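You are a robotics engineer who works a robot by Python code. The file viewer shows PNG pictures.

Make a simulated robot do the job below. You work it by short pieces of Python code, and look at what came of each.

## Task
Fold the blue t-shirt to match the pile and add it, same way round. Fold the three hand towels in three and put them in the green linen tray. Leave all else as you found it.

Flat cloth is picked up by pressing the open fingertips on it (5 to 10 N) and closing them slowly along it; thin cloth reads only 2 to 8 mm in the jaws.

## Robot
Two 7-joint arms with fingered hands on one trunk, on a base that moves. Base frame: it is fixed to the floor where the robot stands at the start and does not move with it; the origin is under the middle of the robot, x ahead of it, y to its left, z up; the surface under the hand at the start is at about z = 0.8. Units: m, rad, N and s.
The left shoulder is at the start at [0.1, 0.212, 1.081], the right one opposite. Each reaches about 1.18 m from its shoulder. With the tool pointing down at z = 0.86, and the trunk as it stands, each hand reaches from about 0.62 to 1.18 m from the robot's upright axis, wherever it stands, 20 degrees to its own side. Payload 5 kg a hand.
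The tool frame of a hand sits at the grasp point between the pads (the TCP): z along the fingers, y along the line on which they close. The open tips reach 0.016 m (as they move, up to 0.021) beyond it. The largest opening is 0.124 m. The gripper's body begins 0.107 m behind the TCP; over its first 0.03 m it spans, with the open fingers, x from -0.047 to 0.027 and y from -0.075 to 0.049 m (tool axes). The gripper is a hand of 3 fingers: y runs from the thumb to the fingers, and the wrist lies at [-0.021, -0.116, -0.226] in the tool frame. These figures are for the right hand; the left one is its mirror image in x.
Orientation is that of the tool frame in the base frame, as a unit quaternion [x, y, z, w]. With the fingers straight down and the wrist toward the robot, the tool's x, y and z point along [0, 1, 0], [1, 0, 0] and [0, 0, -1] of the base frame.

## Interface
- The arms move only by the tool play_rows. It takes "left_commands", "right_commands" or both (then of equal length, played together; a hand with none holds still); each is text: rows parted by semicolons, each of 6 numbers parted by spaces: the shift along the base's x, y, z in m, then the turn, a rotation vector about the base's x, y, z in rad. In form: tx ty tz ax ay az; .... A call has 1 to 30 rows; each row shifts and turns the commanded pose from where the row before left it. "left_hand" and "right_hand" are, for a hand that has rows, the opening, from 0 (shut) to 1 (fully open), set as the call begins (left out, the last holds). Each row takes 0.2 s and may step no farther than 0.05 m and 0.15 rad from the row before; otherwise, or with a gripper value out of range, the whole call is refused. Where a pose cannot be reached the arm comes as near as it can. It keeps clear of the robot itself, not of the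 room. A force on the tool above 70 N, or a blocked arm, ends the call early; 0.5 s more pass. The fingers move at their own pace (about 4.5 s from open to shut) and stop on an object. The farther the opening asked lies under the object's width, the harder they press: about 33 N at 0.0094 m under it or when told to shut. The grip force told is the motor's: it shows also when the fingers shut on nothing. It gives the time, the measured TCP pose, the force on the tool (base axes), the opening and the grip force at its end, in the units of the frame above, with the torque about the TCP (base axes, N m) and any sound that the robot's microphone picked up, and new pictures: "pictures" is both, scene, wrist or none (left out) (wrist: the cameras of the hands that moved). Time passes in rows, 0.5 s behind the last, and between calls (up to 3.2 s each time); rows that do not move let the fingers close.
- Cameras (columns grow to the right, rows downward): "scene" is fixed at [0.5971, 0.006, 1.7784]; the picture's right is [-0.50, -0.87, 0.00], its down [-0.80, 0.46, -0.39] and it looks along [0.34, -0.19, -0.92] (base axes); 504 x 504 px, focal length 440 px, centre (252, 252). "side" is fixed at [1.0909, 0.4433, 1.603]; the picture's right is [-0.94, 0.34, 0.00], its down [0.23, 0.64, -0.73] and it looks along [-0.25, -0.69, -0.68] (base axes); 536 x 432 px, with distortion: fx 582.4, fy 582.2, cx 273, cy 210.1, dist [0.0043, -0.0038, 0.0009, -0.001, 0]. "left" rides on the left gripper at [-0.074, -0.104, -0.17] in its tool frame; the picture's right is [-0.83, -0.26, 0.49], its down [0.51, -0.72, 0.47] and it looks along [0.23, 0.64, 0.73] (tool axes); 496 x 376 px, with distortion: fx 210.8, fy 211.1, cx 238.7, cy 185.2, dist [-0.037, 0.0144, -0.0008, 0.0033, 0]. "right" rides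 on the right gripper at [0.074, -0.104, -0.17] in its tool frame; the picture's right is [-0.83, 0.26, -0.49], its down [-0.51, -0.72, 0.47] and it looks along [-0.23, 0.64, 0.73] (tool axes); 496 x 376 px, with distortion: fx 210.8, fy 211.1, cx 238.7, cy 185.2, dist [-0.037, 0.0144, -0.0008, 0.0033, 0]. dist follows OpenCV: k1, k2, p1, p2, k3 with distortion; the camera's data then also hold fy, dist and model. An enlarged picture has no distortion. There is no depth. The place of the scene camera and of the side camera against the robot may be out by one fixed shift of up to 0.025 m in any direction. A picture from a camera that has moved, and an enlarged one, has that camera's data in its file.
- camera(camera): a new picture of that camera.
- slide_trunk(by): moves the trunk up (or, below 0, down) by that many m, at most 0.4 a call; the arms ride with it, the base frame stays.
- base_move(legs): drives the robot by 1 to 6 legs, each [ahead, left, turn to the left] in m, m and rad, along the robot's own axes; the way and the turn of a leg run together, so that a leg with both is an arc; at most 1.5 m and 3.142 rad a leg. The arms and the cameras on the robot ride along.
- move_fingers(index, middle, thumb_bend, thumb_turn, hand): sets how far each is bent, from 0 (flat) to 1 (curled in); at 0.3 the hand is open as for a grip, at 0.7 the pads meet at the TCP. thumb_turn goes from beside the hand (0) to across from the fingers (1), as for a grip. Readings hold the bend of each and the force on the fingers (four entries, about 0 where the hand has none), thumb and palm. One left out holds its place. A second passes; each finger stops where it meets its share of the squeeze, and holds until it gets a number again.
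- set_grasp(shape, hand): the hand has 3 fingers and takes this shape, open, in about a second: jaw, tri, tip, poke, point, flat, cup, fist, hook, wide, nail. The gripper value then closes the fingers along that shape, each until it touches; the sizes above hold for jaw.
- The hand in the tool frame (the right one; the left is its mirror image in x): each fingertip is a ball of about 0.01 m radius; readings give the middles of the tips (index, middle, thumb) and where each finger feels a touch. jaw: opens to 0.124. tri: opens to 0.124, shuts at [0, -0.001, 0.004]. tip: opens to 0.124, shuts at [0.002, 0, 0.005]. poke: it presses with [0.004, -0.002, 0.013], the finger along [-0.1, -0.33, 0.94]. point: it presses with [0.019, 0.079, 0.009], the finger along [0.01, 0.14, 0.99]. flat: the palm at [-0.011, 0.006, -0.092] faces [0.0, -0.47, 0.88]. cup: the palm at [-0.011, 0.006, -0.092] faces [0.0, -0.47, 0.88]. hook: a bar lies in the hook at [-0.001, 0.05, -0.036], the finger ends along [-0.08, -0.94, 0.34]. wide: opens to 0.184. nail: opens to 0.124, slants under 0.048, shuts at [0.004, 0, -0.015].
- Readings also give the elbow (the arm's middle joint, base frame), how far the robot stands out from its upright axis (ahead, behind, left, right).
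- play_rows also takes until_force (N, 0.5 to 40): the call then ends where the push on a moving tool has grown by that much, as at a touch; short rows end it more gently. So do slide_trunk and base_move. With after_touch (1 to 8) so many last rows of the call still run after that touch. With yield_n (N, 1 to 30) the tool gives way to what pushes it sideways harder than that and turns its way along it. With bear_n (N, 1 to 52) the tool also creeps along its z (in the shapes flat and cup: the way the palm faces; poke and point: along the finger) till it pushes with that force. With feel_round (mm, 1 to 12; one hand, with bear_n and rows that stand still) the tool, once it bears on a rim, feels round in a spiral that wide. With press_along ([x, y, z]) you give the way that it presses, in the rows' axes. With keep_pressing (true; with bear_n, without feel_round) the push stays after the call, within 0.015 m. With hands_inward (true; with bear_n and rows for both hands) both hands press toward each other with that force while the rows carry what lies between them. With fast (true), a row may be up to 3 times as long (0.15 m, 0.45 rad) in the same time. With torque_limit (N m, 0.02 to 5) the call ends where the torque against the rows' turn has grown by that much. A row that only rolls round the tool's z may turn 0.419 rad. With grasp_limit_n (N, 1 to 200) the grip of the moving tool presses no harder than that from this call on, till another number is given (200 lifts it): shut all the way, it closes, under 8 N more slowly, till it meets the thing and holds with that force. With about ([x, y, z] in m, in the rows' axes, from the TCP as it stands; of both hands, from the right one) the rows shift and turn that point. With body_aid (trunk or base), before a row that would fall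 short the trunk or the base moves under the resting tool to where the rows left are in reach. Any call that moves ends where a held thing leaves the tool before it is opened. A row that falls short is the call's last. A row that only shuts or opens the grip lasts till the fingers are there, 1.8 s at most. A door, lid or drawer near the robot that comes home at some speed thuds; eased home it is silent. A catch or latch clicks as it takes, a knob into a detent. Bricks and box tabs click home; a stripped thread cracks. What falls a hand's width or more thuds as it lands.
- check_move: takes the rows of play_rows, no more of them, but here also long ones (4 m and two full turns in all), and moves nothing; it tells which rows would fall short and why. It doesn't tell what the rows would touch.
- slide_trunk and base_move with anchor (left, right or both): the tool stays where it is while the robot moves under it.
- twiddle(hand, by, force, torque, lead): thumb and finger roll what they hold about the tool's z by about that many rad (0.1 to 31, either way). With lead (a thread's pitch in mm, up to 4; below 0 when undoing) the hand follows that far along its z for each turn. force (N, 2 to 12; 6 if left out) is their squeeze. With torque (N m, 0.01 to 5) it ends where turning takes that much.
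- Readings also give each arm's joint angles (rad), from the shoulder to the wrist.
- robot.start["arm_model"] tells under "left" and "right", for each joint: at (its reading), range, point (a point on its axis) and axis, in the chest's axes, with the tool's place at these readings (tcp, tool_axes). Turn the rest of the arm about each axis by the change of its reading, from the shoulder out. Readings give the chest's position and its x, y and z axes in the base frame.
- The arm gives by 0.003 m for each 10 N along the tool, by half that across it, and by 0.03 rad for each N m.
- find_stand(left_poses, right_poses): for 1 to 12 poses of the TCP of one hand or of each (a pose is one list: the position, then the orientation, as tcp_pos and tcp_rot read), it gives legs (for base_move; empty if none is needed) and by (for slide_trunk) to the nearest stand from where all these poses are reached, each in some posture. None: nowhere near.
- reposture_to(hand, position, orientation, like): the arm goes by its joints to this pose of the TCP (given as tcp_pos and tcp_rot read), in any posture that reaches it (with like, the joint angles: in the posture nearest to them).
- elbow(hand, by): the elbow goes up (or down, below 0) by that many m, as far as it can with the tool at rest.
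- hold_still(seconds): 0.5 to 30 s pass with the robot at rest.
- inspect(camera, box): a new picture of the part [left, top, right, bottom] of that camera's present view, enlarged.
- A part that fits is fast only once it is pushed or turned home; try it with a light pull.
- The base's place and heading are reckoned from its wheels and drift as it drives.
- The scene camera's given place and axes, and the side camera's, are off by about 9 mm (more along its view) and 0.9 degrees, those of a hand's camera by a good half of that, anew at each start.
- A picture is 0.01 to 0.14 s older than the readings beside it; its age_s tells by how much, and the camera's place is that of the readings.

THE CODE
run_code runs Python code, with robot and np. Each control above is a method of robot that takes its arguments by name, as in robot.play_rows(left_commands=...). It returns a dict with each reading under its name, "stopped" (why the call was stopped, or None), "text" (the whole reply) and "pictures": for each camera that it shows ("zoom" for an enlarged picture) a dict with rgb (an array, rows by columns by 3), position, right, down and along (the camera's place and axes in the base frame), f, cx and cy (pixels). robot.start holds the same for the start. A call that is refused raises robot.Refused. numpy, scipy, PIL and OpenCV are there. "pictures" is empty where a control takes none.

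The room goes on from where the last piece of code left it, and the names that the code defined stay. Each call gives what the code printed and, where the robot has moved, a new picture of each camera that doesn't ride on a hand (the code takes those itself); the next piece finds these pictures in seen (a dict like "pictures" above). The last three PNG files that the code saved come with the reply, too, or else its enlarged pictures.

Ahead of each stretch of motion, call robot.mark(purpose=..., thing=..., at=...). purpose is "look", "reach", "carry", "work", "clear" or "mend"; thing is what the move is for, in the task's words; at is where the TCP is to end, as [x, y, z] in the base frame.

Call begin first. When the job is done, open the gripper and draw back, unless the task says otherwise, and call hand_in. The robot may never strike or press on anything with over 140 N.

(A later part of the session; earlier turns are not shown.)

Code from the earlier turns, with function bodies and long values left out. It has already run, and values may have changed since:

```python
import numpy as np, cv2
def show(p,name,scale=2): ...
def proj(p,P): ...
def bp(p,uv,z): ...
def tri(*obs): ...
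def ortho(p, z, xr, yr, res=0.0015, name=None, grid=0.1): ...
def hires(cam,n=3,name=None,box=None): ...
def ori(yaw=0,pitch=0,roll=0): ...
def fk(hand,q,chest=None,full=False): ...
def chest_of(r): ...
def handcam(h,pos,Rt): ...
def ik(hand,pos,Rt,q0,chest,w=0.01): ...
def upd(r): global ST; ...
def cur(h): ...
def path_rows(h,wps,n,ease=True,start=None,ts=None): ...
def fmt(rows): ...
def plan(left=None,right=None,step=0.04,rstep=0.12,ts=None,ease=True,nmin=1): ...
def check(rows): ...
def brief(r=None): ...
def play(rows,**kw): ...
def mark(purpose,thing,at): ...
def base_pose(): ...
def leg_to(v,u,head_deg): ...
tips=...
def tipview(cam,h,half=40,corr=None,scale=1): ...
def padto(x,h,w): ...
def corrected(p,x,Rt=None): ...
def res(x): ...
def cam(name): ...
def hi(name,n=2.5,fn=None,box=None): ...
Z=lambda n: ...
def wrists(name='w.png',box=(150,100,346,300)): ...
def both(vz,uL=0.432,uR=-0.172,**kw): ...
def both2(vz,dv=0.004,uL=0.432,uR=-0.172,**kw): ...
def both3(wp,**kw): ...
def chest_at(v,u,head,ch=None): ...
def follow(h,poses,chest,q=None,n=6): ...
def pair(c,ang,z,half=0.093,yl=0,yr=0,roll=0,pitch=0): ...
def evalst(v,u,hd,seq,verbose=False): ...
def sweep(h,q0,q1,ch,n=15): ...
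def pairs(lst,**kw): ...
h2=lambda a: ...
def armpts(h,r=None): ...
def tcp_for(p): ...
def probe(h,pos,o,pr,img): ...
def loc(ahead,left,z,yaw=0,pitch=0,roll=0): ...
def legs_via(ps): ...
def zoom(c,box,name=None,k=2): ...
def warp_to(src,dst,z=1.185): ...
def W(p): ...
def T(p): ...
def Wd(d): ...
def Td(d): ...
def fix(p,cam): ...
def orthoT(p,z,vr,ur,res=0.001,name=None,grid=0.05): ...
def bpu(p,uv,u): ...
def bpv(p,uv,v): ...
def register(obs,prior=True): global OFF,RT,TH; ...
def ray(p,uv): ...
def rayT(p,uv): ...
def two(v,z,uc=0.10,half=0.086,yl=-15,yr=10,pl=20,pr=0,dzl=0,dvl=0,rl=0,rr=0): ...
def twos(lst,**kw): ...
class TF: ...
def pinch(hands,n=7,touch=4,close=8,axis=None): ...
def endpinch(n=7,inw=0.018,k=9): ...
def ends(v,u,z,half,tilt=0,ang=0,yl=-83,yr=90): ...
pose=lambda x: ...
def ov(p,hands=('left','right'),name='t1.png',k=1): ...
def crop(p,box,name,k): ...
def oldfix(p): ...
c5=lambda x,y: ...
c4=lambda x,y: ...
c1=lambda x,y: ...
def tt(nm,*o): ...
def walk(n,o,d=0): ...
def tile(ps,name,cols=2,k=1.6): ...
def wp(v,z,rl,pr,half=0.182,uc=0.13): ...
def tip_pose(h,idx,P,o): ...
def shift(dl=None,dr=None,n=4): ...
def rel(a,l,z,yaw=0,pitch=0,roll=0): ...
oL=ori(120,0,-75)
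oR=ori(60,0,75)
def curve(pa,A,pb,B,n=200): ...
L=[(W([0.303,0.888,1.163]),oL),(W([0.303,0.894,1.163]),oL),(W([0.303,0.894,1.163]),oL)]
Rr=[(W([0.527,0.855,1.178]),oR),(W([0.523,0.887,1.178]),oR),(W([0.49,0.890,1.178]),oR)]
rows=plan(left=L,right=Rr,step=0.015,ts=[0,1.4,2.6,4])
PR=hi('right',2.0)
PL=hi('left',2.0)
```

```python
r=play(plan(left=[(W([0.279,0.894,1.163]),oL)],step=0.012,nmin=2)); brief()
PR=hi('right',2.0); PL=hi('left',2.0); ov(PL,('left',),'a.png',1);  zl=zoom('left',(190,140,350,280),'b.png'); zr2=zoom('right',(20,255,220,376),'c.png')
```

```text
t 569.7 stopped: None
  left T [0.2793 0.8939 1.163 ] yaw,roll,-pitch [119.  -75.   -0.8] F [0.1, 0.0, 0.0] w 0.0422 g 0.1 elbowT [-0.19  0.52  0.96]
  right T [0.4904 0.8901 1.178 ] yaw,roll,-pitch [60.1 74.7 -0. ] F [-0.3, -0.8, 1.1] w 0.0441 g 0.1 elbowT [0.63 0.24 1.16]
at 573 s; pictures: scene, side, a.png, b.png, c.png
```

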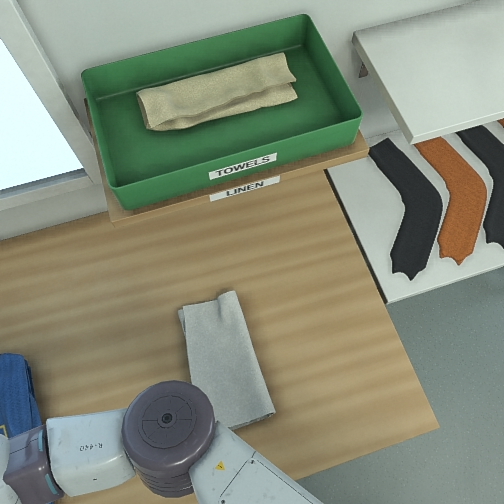

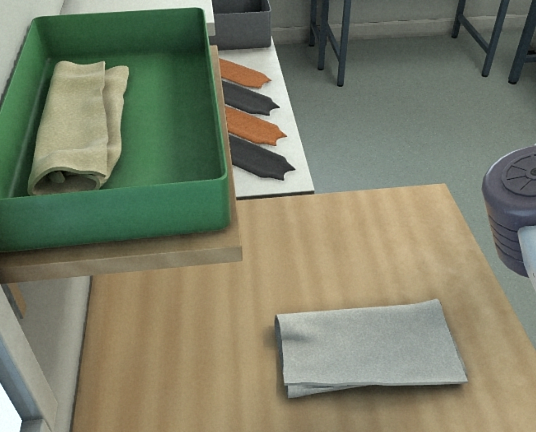

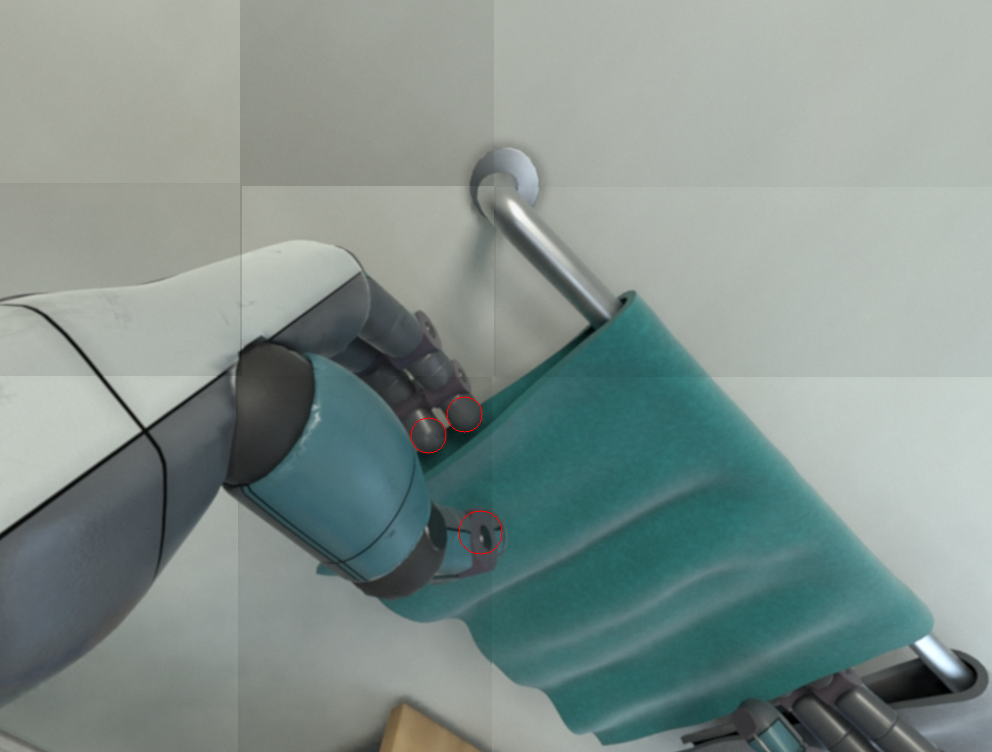

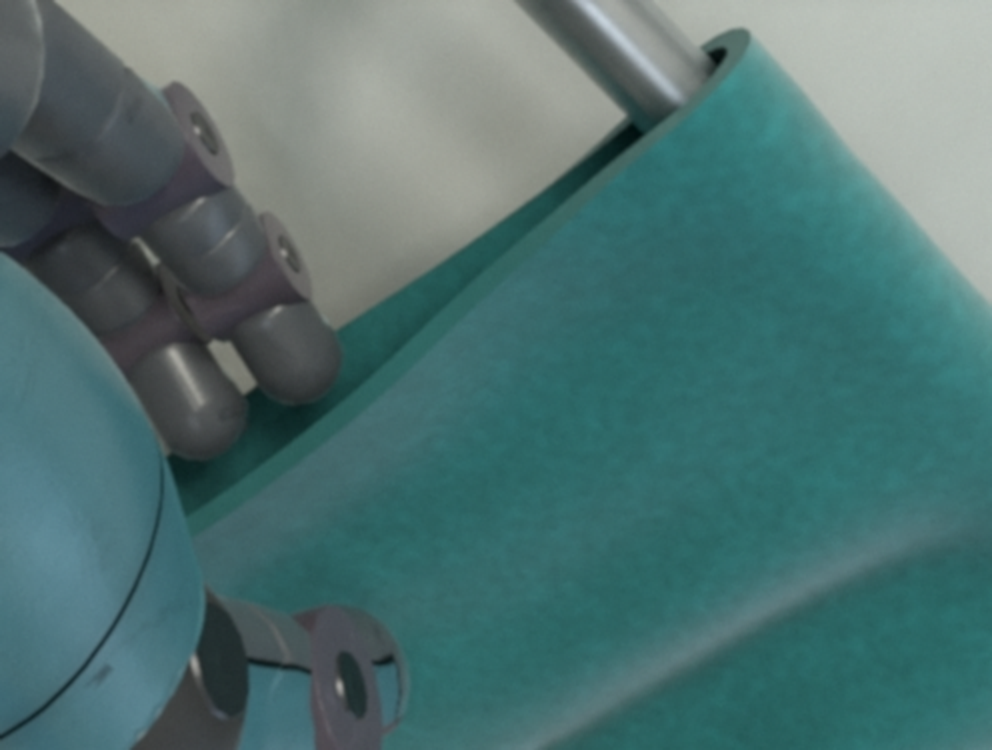

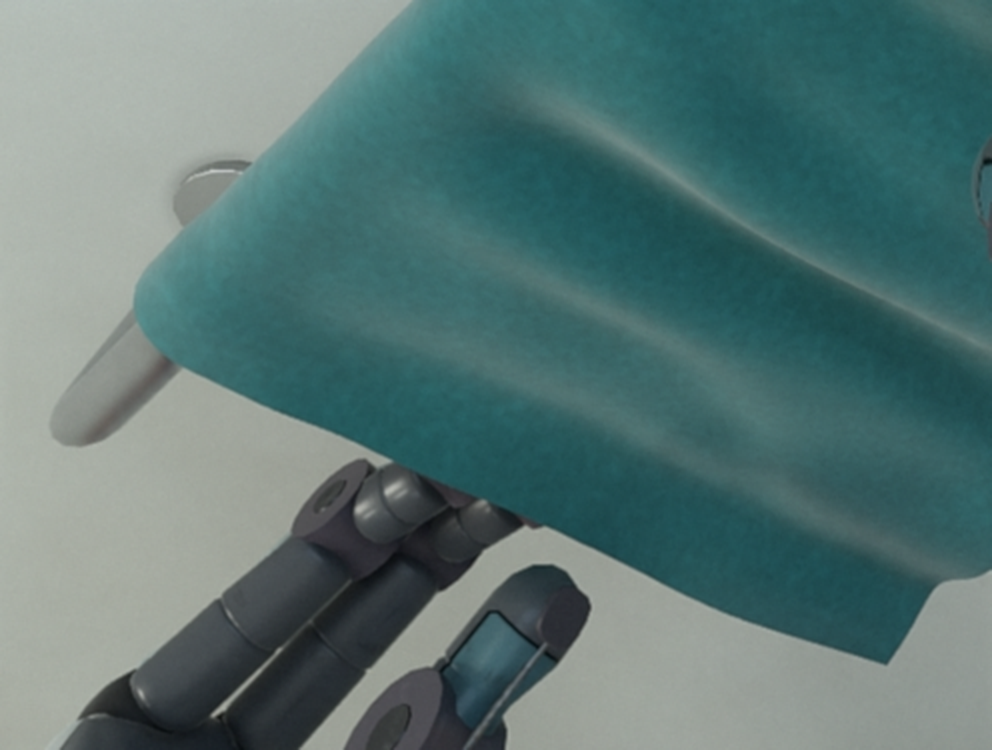

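```python
r=play(plan(left=[(W([0.304,0.895,1.163]),oL)],step=0.01,nmin=3)); brief()
PR=hi('right',2.0); PL=hi('left',2.0); ov(PL,('left',),'a.png',1);  zl=zoom('left',(190,140,350,280),'b.png'); zr2=zoom('right',(20,255,220,376),'c.png')
```

```text
t 573.8 stopped: None
  left T [0.304  0.8949 1.1623] yaw,roll,-pitch [120.3 -74.9   0.4] F [-0.2, -0.1, 0.1] w 0.0422 g 0.0 elbowT [-0.16  0.52  0.96]
  right T [0.4906 0.8899 1.1778] yaw,roll,-pitch [60.1 74.7 -0. ] F [-0.2, -0.5, 0.7] w 0.0441 g 0.1 elbowT [0.63 0.24 1.16]
at 575 s; pictures: scene, side, a.png, b.png, c.png
```

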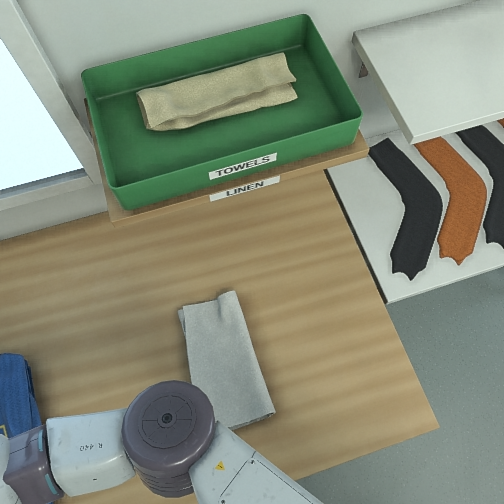

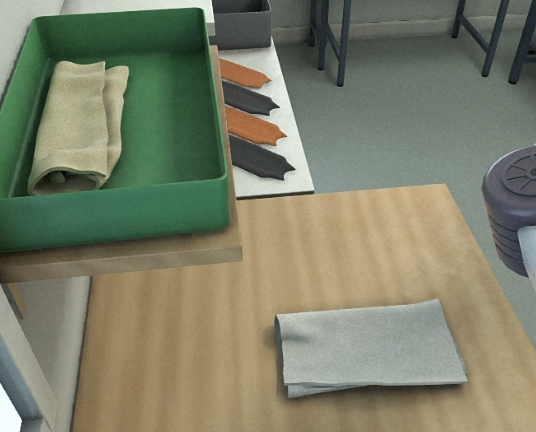

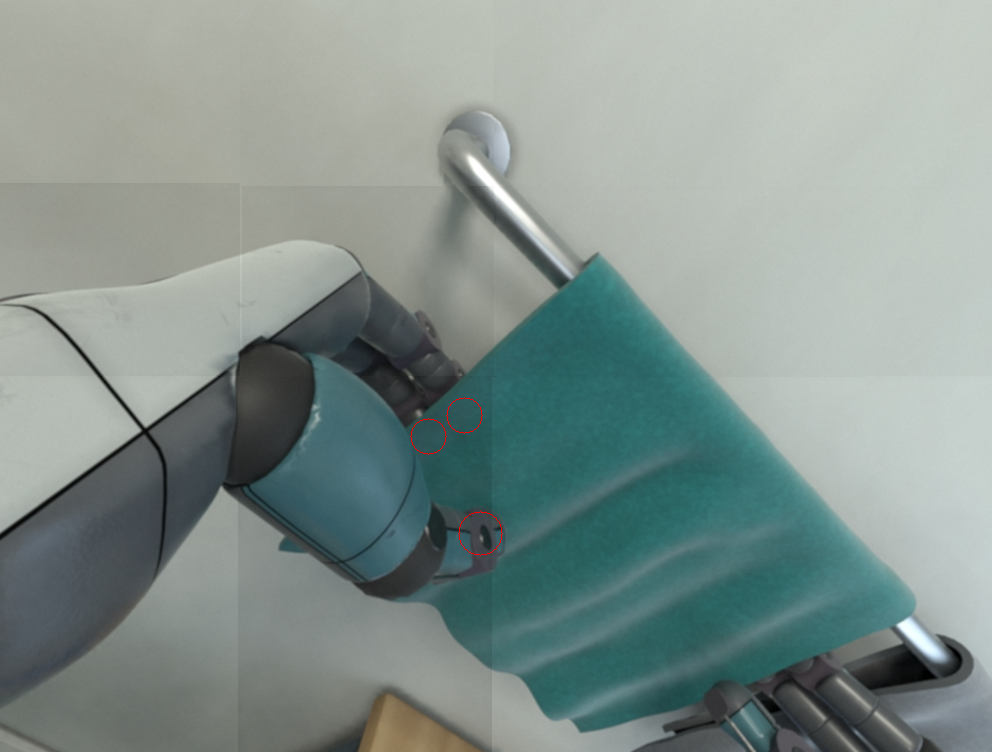

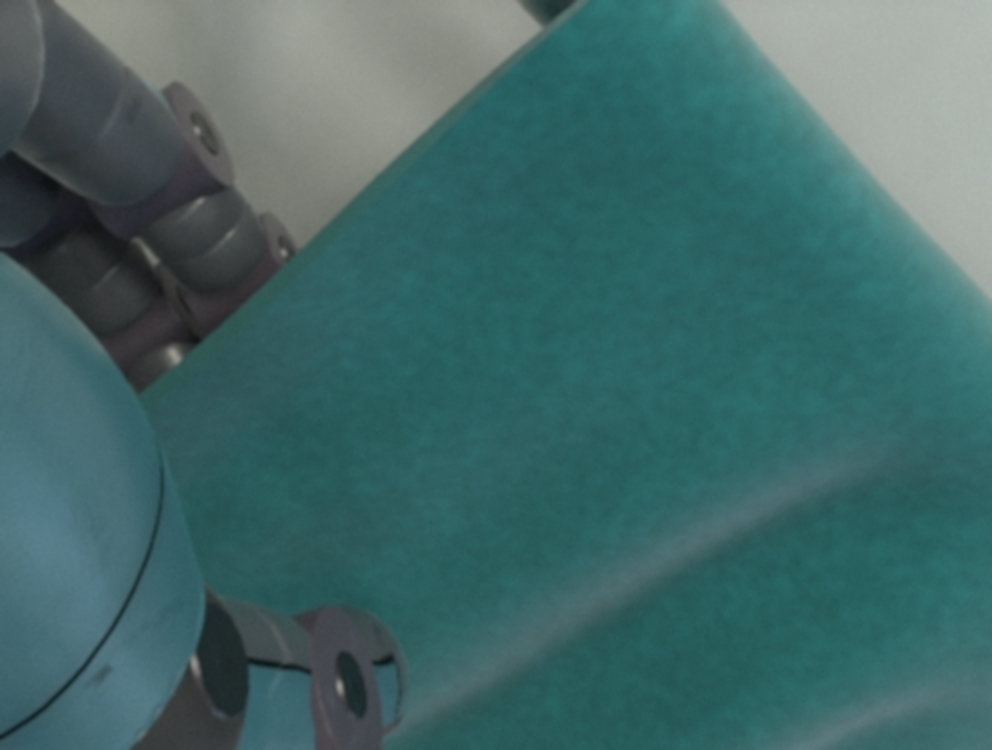

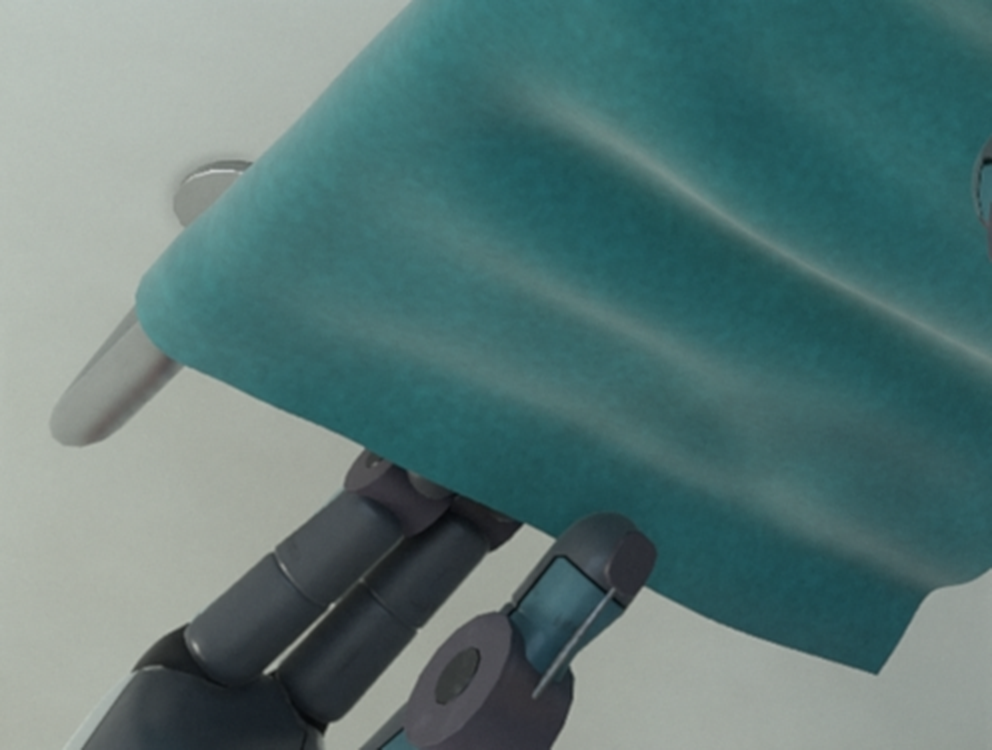

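```python
r=play({'left':Z(3),'right':Z(3)},left_hand=0,right_hand=0); brief(); print(r['left_bend'],r['right_bend'])
mark('carry','teal hand towel',W([0.302,0.83,1.19]))
r=play(plan(left=[(W([0.302,0.83,1.19]),oL)],right=[(W([0.492,0.83,1.195]),oR)],step=0.02,nmin=4)); brief()
PR=hi('right',2.0); PL=hi('left',2.0); ov(PL,('left',),'a.png',1); ov(PR,('right',),'b.png',1)
```

```text
t 578.1 stopped: None
  left T [0.3037 0.8949 1.1625] yaw,roll,-pitch [120.3 -74.9   0.4] F [-0.2, -0.1, 0.4] w 0.0 g 33.6 elbowT [-0.16  0.52  0.96]
  right T [0.4903 0.89   1.178 ] yaw,roll,-pitch [60.1 74.7 -0. ] F [-0.2, -0.6, 0.9] w 0.0 g 32.8 elbowT [0.63 0.24 1.16]
[0.7, 0.71, 0.7, 1.0] [0.7, 0.71, 0.68, 1.0]
t 580.0 stopped: None
  left T [0.303  0.8303 1.1905] yaw,roll,-pitch [120.3 -74.9   0.4] F [-0.2, 0.2, 0.3] w 0.0 g 33.2 elbowT [-0.16  0.52  0.95]
  right T [0.4914 0.8306 1.1946] yaw,roll,-pitch [60.9 75.2 -1.1] F [-0.2, -0.4, 0.9] w 0.0 g 33.1 elbowT [0.66 0.18 1.17]
at 581 s; pictures: scene, side, a.png, b.png
```

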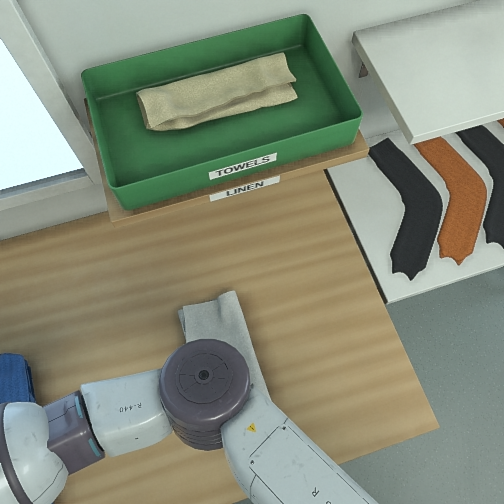

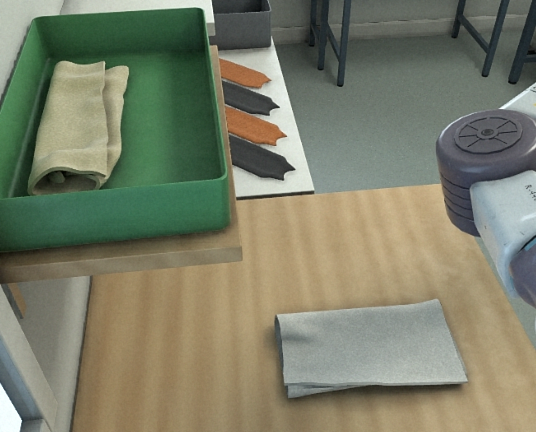

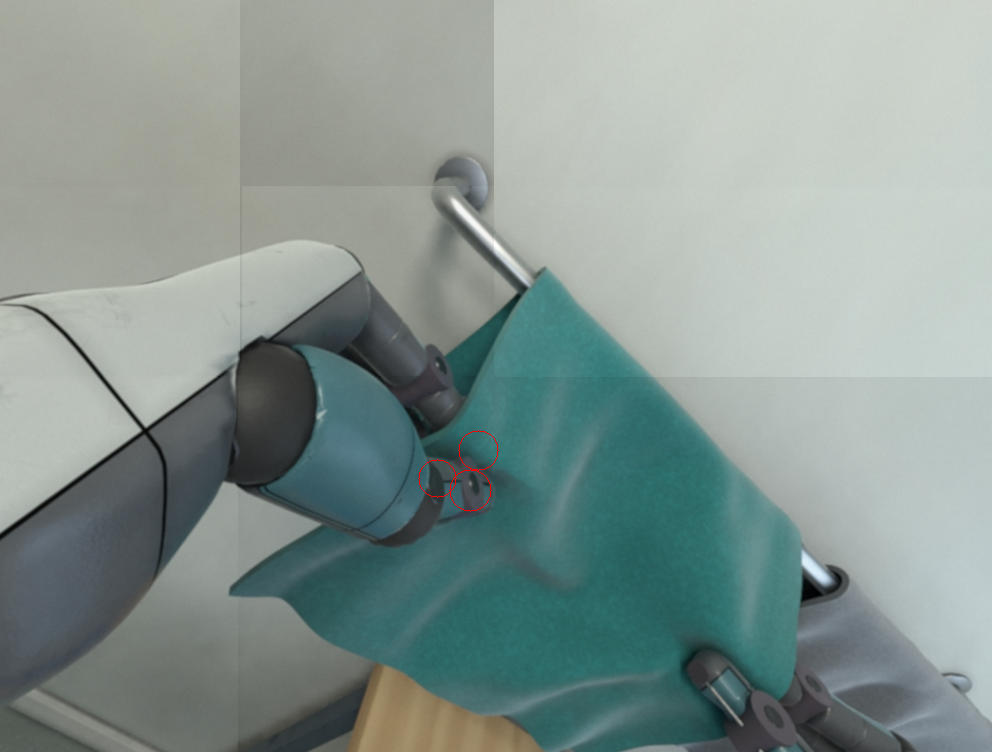

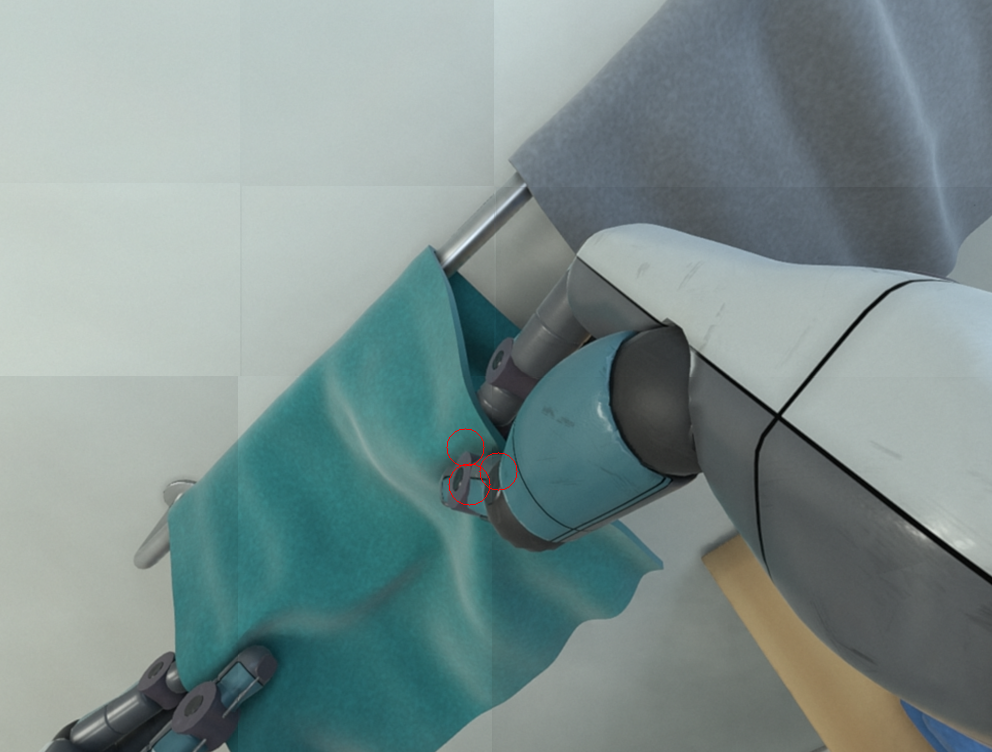

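```python
def pair(v,u,z,hd,half,h=30,t=15,dz=0,p=0):
    a=np.radians(hd); d=np.array([-np.sin(a),np.cos(a),0])*half; c=np.array([v,u,z])
    return (W(c+d+[0,0,dz/2]),ori(hd+h,p,-(90-t))),(W(c-d-[0,0,dz/2]),ori(hd-h,p,90-t))
lst=[pair(0.397,0.775,1.27,90,0.10),pair(0.39,0.70,1.35,84,0.101),pair(0.365,0.645,1.38,64,0.101)]
rows=twos(lst,step=0.025,rstep=0.1); c=check(rows); print(len(rows['left']),c)
if 'every row' in c:
    mark('carry','teal hand towel',lst[-1][0][0])
    r=play(rows); brief()
    PR=hi('right',2.0); PL=hi('left',2.0); ov(PL,('left',),'a.png',1); ov(PR,('right',),'b.png',1)
```

```text
18 every row is in reach
left fingertips at the last pose, as now bent (base frame): [[0.523, 0.593, 1.387], [0.515, 0.591, 1.363], [0.515, 0.576, 1.379]]
right fingertips at the last pose, as now bent (base frame): [[0.666, 0.461, 1.388], [0.665, 0.454, 1.368], [0.65, 0.452, 1.382]]
t 585.5 stopped: None
  left T [0.2732 0.6895 1.3794] yaw,roll,-pitch [ 93.4 -75.   -0.7] F [-0.1, 0.9, -0.1] w 0.0 g 33.1 elbowT [-0.15  0.57  1.02]
  right T [0.4557 0.6006 1.38  ] yaw,roll,-pitch [33.3 75.1  0.6] F [0.0, -0.7, 1.0] w 0.0 g 33.0 elbowT [0.72 0.   1.28]
at 589 s; pictures: scene, side, a.png, b.png
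```

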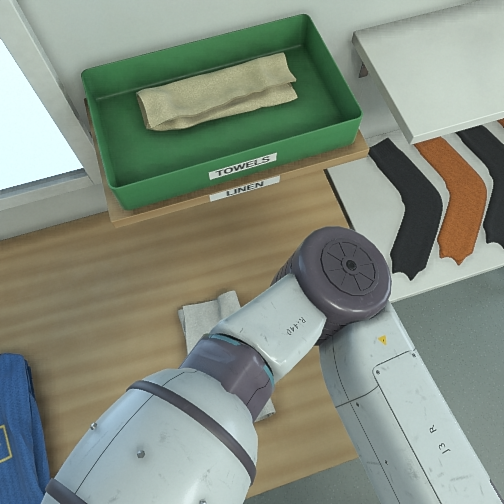

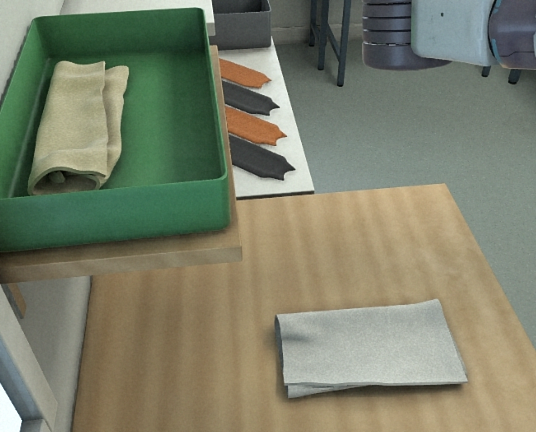

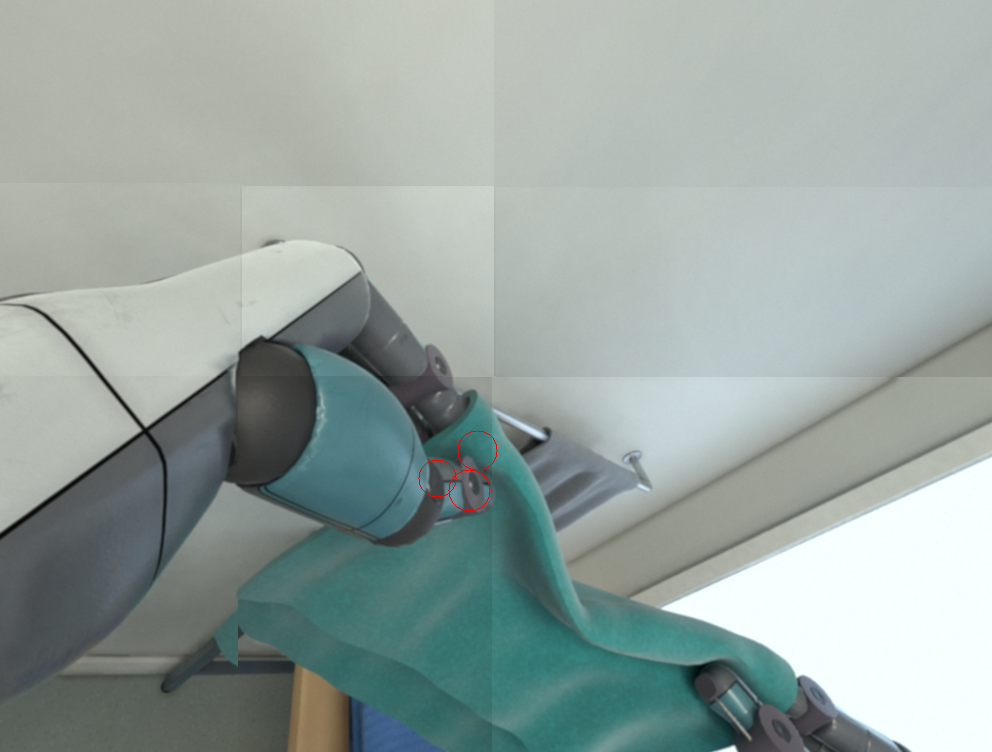

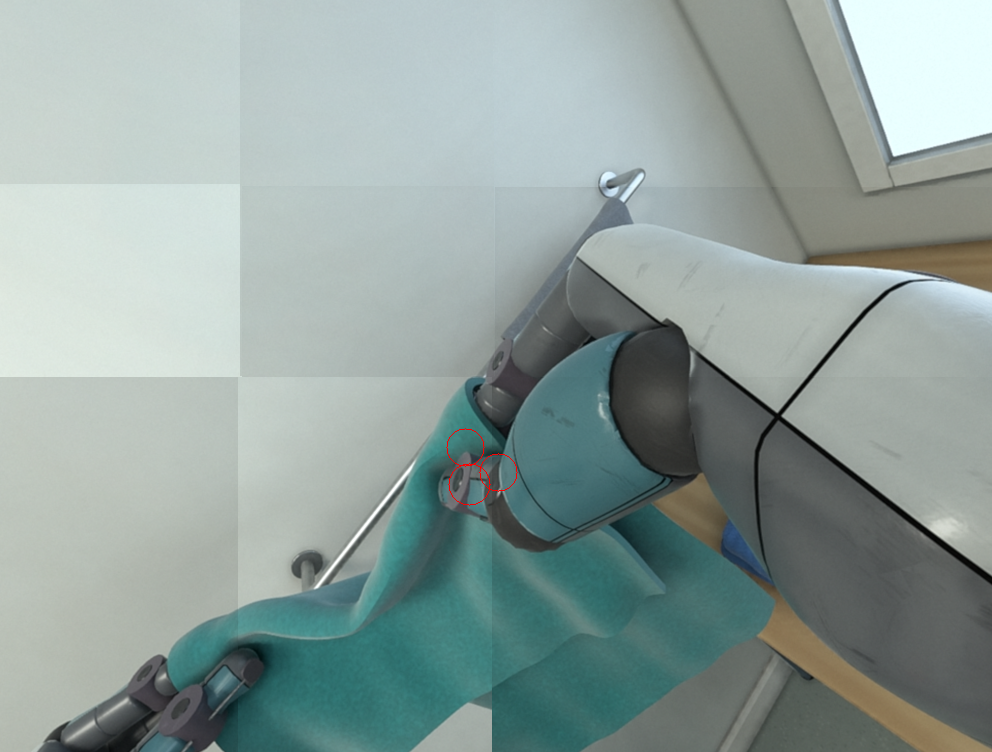

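```python
r=play(twos([pair(0.365,0.645,1.38,64,0.107)],nmin=2)); brief()
mark('carry','teal hand towel',W([0.64,-0.07,1.38]))
r=upd(robot.base_move(legs=legs_via([(-0.07,-0.07,0)]))); brief(); print(base_pose())
PR=cam('right'); PL=cam('left'); tile([PL,PR],'c.png')
SC=hi('scene',2.0); show(SC,'a.png',1); ov(SC,name='a.png')
```

```text
t 592.2 stopped: None
  left T [0.2693 0.6922 1.3793] yaw,roll,-pitch [ 93.4 -75.   -0.7] F [-0.3, 0.6, -0.2] w 0.0 g 32.8 elbowT [-0.15  0.57  1.02]
  right T [0.4615 0.5978 1.381 ] yaw,roll,-pitch [33.8 75.   0.4] F [-0.5, -0.5, 0.7] w 0.0 g 33.2 elbowT [ 0.72 -0.    1.28]
t 595.6 stopped: None
  left T [0.6394 0.0365 1.3796] yaw,roll,-pitch [ 32.5 -75.1   0.2] F [0.4, 0.9, 0.0] w 0.0 g 33.2 elbowT [0.34 0.35 1.02]
  right T [ 0.6473 -0.1775  1.3804] yaw,roll,-pitch [-27.6  74.6  -0.1] F [-0.7, 0.7, 0.5] w 0.0 g 33.2 elbowT [ 0.24 -0.69  1.28]
(array([-0.0685, -0.0736]), np.float64(0.7198589016249368))
at 598 s; pictures: scene, side, c.png, a.png
```

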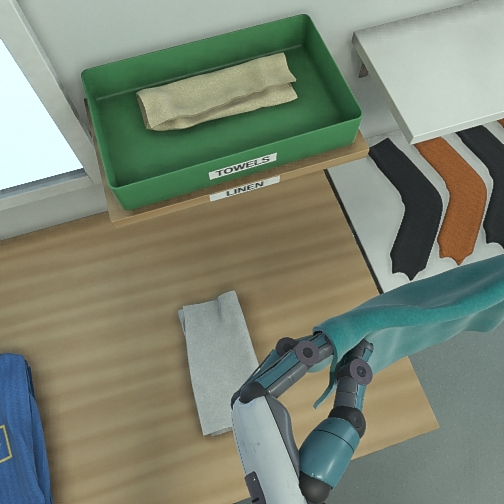

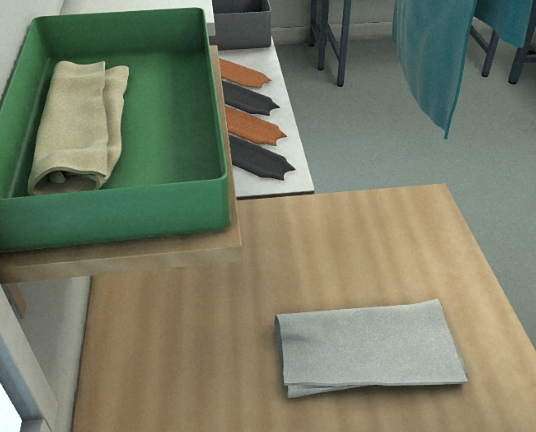

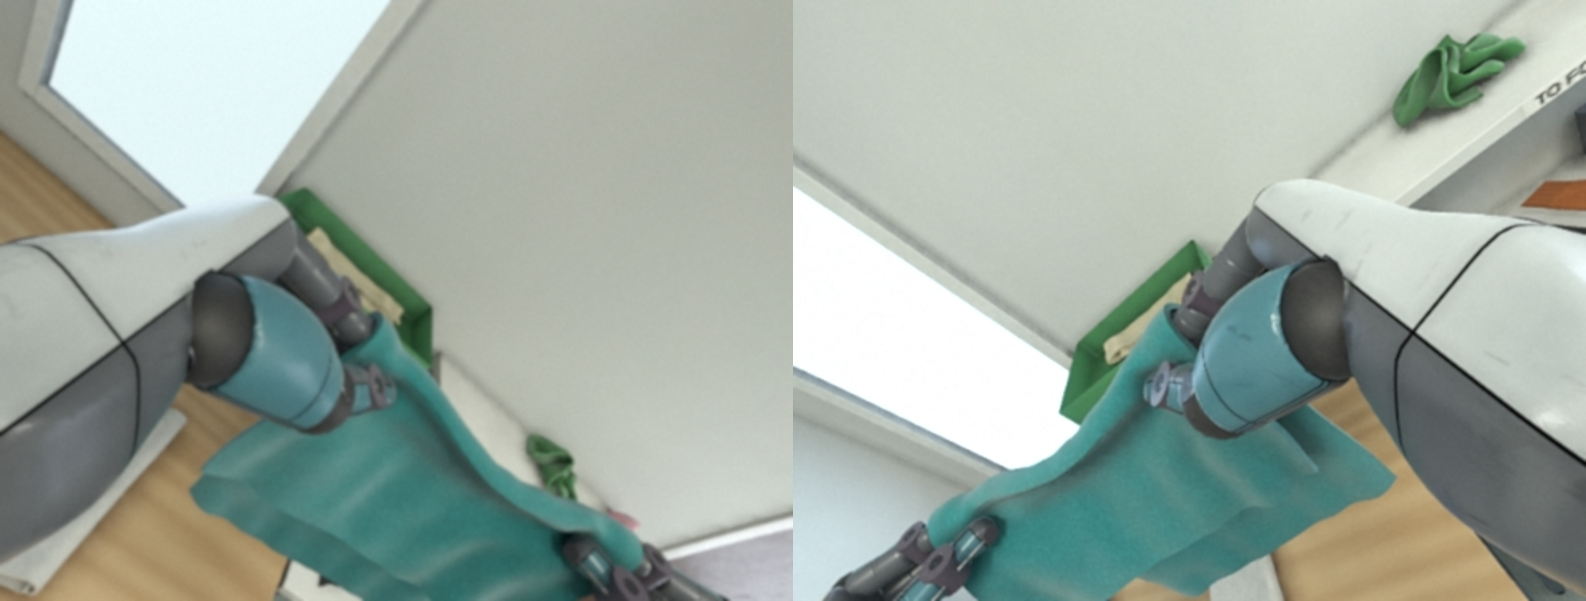

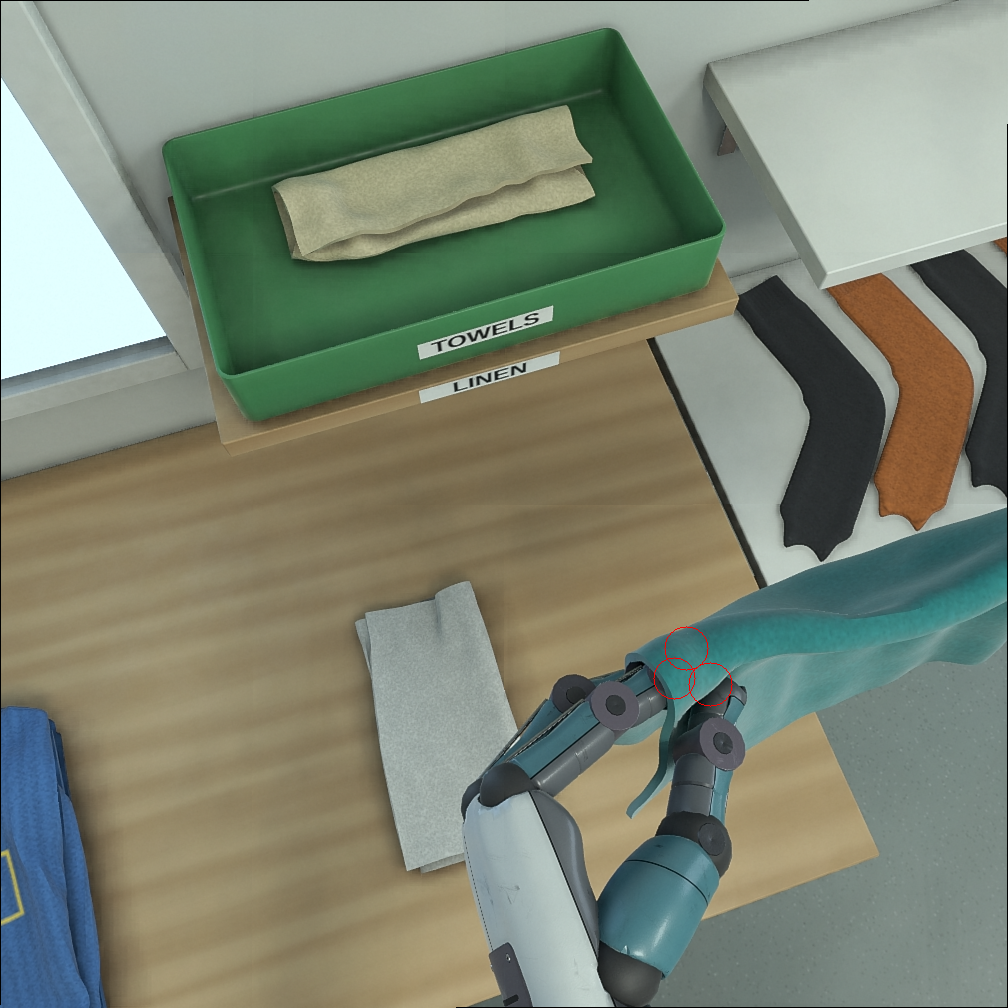

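```python
SD=cam('side')
tt('flap L',(PL,(203/1.6,468/1.6)),(SC,(632,817)))
tt('long L',(PL,(190/1.6,492/1.6)),(SD,(446,138)))
for nm,uv in[('flap R',((1316-794)/1.6,473/1.6)),('long R',((1397-794)/1.6,477/1.6))]:
    o_,d_=rayT(PR,uv); print(nm,[(o_+d_*(v-o_[0])/d_[0]).round(3) for v in(0.62,0.635,0.65,0.665,0.68)])
zoom('side',(370,0,536,150),'a.png'); zoom('scene',(280,220,504,444),'b.png')
```

```text
flap L [0.5925 0.07   1.2847] [0.0015, 0.0015]
long L [0.6531 0.0462 1.1234] [0.0007, 0.0007]
flap R [array([ 0.62 , -0.191,  1.261]), array([ 0.635, -0.183,  1.234]), array([ 0.65 , -0.176,  1.207]), array([ 0.665, -0.168,  1.18 ]), array([ 0.68 , -0.16 ,  1.153])]
long R [array([ 0.62 , -0.229,  1.207]), array([ 0.635, -0.225,  1.174]), array([ 0.65 , -0.222,  1.14 ]), array([ 0.665, -0.219,  1.107]), array([ 0.68 , -0.215,  1.074])]
at 598 s; pictures: a.png, b.png
```

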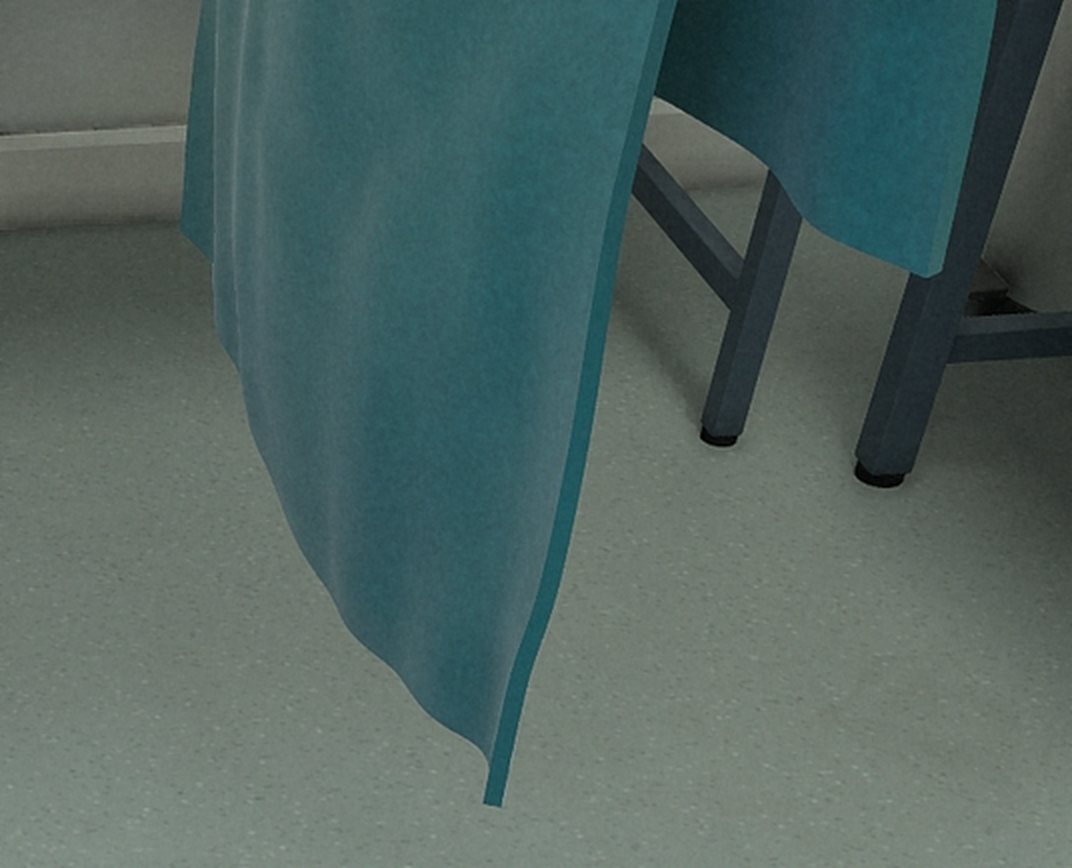

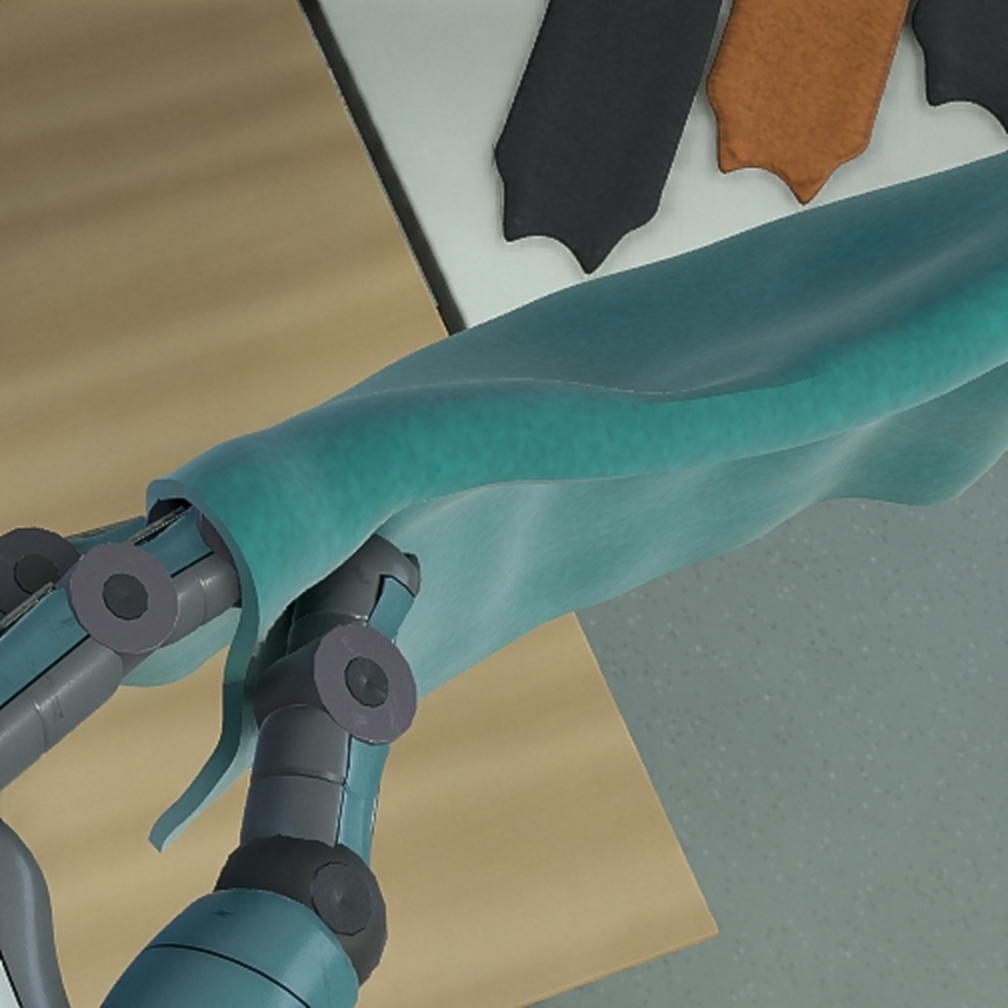

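```python
zd=zoom('side',(370,0,536,150)); zs=zoom('scene',(280,220,504,444))
tt('flap L',(zs,h2((158,845))),(zd,h2((932,275))))
tt('long R',(PR,((1397-794)/1.6,477/1.6)),(zd,h2((182,232))))
tt('long L',(PL,(190/1.6,492/1.6)),(zd,h2((492,804))))
print([T(p).round(3) for p in tips('left')],[T(p).round(3) for p in tips('right')])
zoom('left',(100,230,400,376),'a.png'); zoom('right',(190,230,400,376),'b.png')
```

```text
flap L [0.5947 0.0652 1.2614] [0.0012, 0.0012]
long R [ 0.6517 -0.2212  1.1348] [0.0008, 0.0008]
long L [0.6536 0.0461 1.1218] [0.0009, 0.0009]
[array([0.65 , 0.034, 1.387]), array([0.642, 0.038, 1.363]), array([0.633, 0.028, 1.378])] [array([ 0.654, -0.174,  1.388]), array([ 0.649, -0.176,  1.368]), array([ 0.637, -0.167,  1.382])]
at 598 s; pictures: a.png, b.png
```

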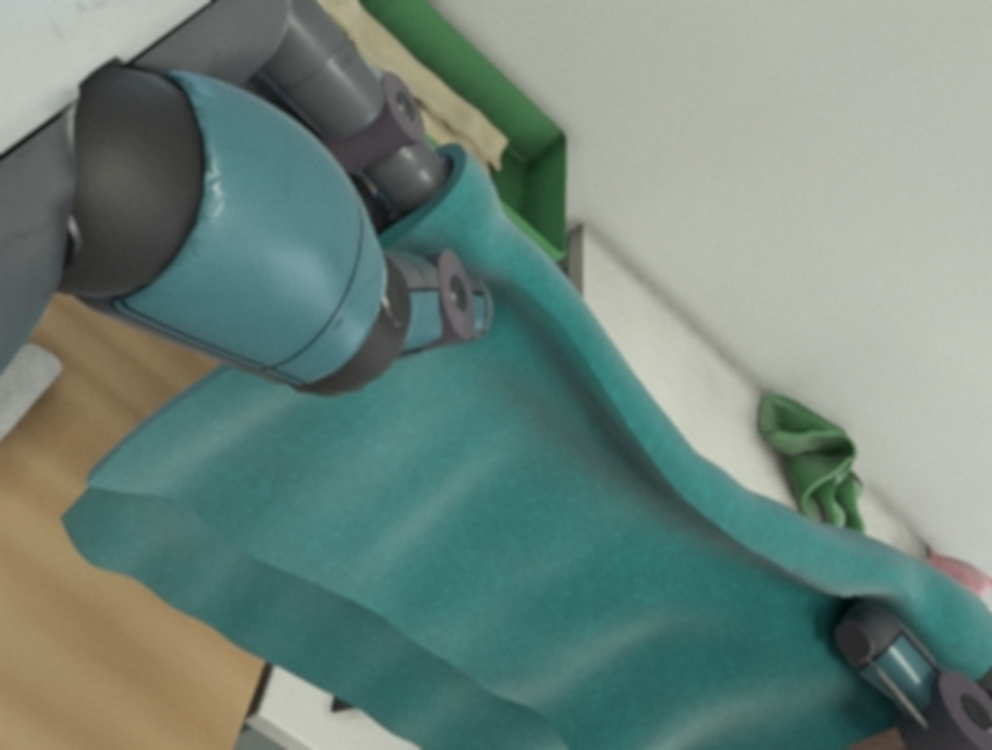

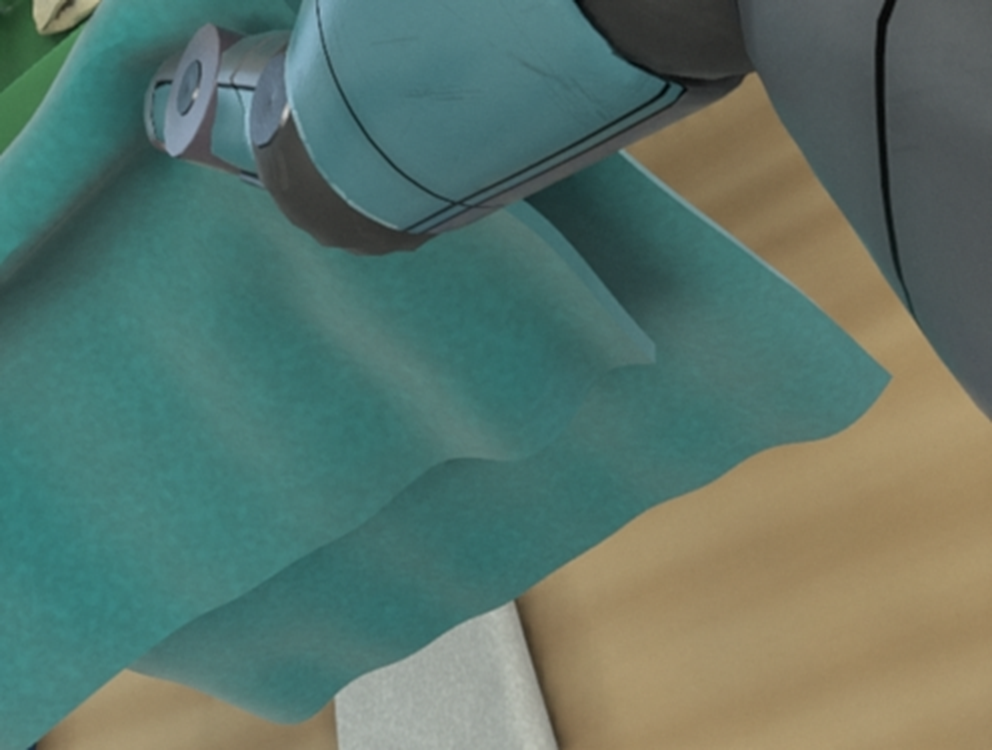

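```python
uc=-0.061; hf=0.109
lst=[pair(0.615,uc,1.17,0,hf,18,18),pair(0.61,uc,1.06,0,hf,14,20),pair(0.65,uc,1.02,0,hf,14,21),pair(0.72,uc,0.968,0,hf,14,23),pair(0.772,uc,0.935,0,hf,14,24)]
rows=twos(lst,step=0.03,rstep=0.1,ts=[0,6,10,12.5,16,18.5]); c=check(rows); print(len(rows['left']),c)
if 'every row' in c:
    mark('work','teal hand towel',lst[-1][0][0])
    r=play(rows); brief()
    PR=cam('right'); PL=cam('left'); tile([PL,PR],'c.png')
    zd=zoom('side',(250,130,500,340),'a.png'); zs=zoom('scene',(220,240,460,480),'b.png')
```

```text
27 every row is in reach
left fingertips at the last pose, as now bent (base frame): [[0.823, -0.175, 0.941], [0.82, -0.164, 0.919], [0.807, -0.169, 0.934]]
right fingertips at the last pose, as now bent (base frame): [[0.765, -0.371, 0.941], [0.758, -0.376, 0.923], [0.747, -0.365, 0.936]]
t 604.2 stopped: None
  left T [0.7716 0.0471 0.9358] yaw,roll,-pitch [ 13.9 -66.3  -0. ] F [-0.4, -0.9, 0.0] w 0.0 g 33.2 elbowT [0.2  0.36 0.91]
  right T [ 0.7709 -0.1708  0.9355] yaw,roll,-pitch [-13.5  66.1  -0.2] F [-0.2, 2.3, 0.5] w 0.0 g 33.3 elbowT [ 0.28 -0.63  1.12]
at 604 s; pictures: scene, side, c.png, a.png, b.png
```

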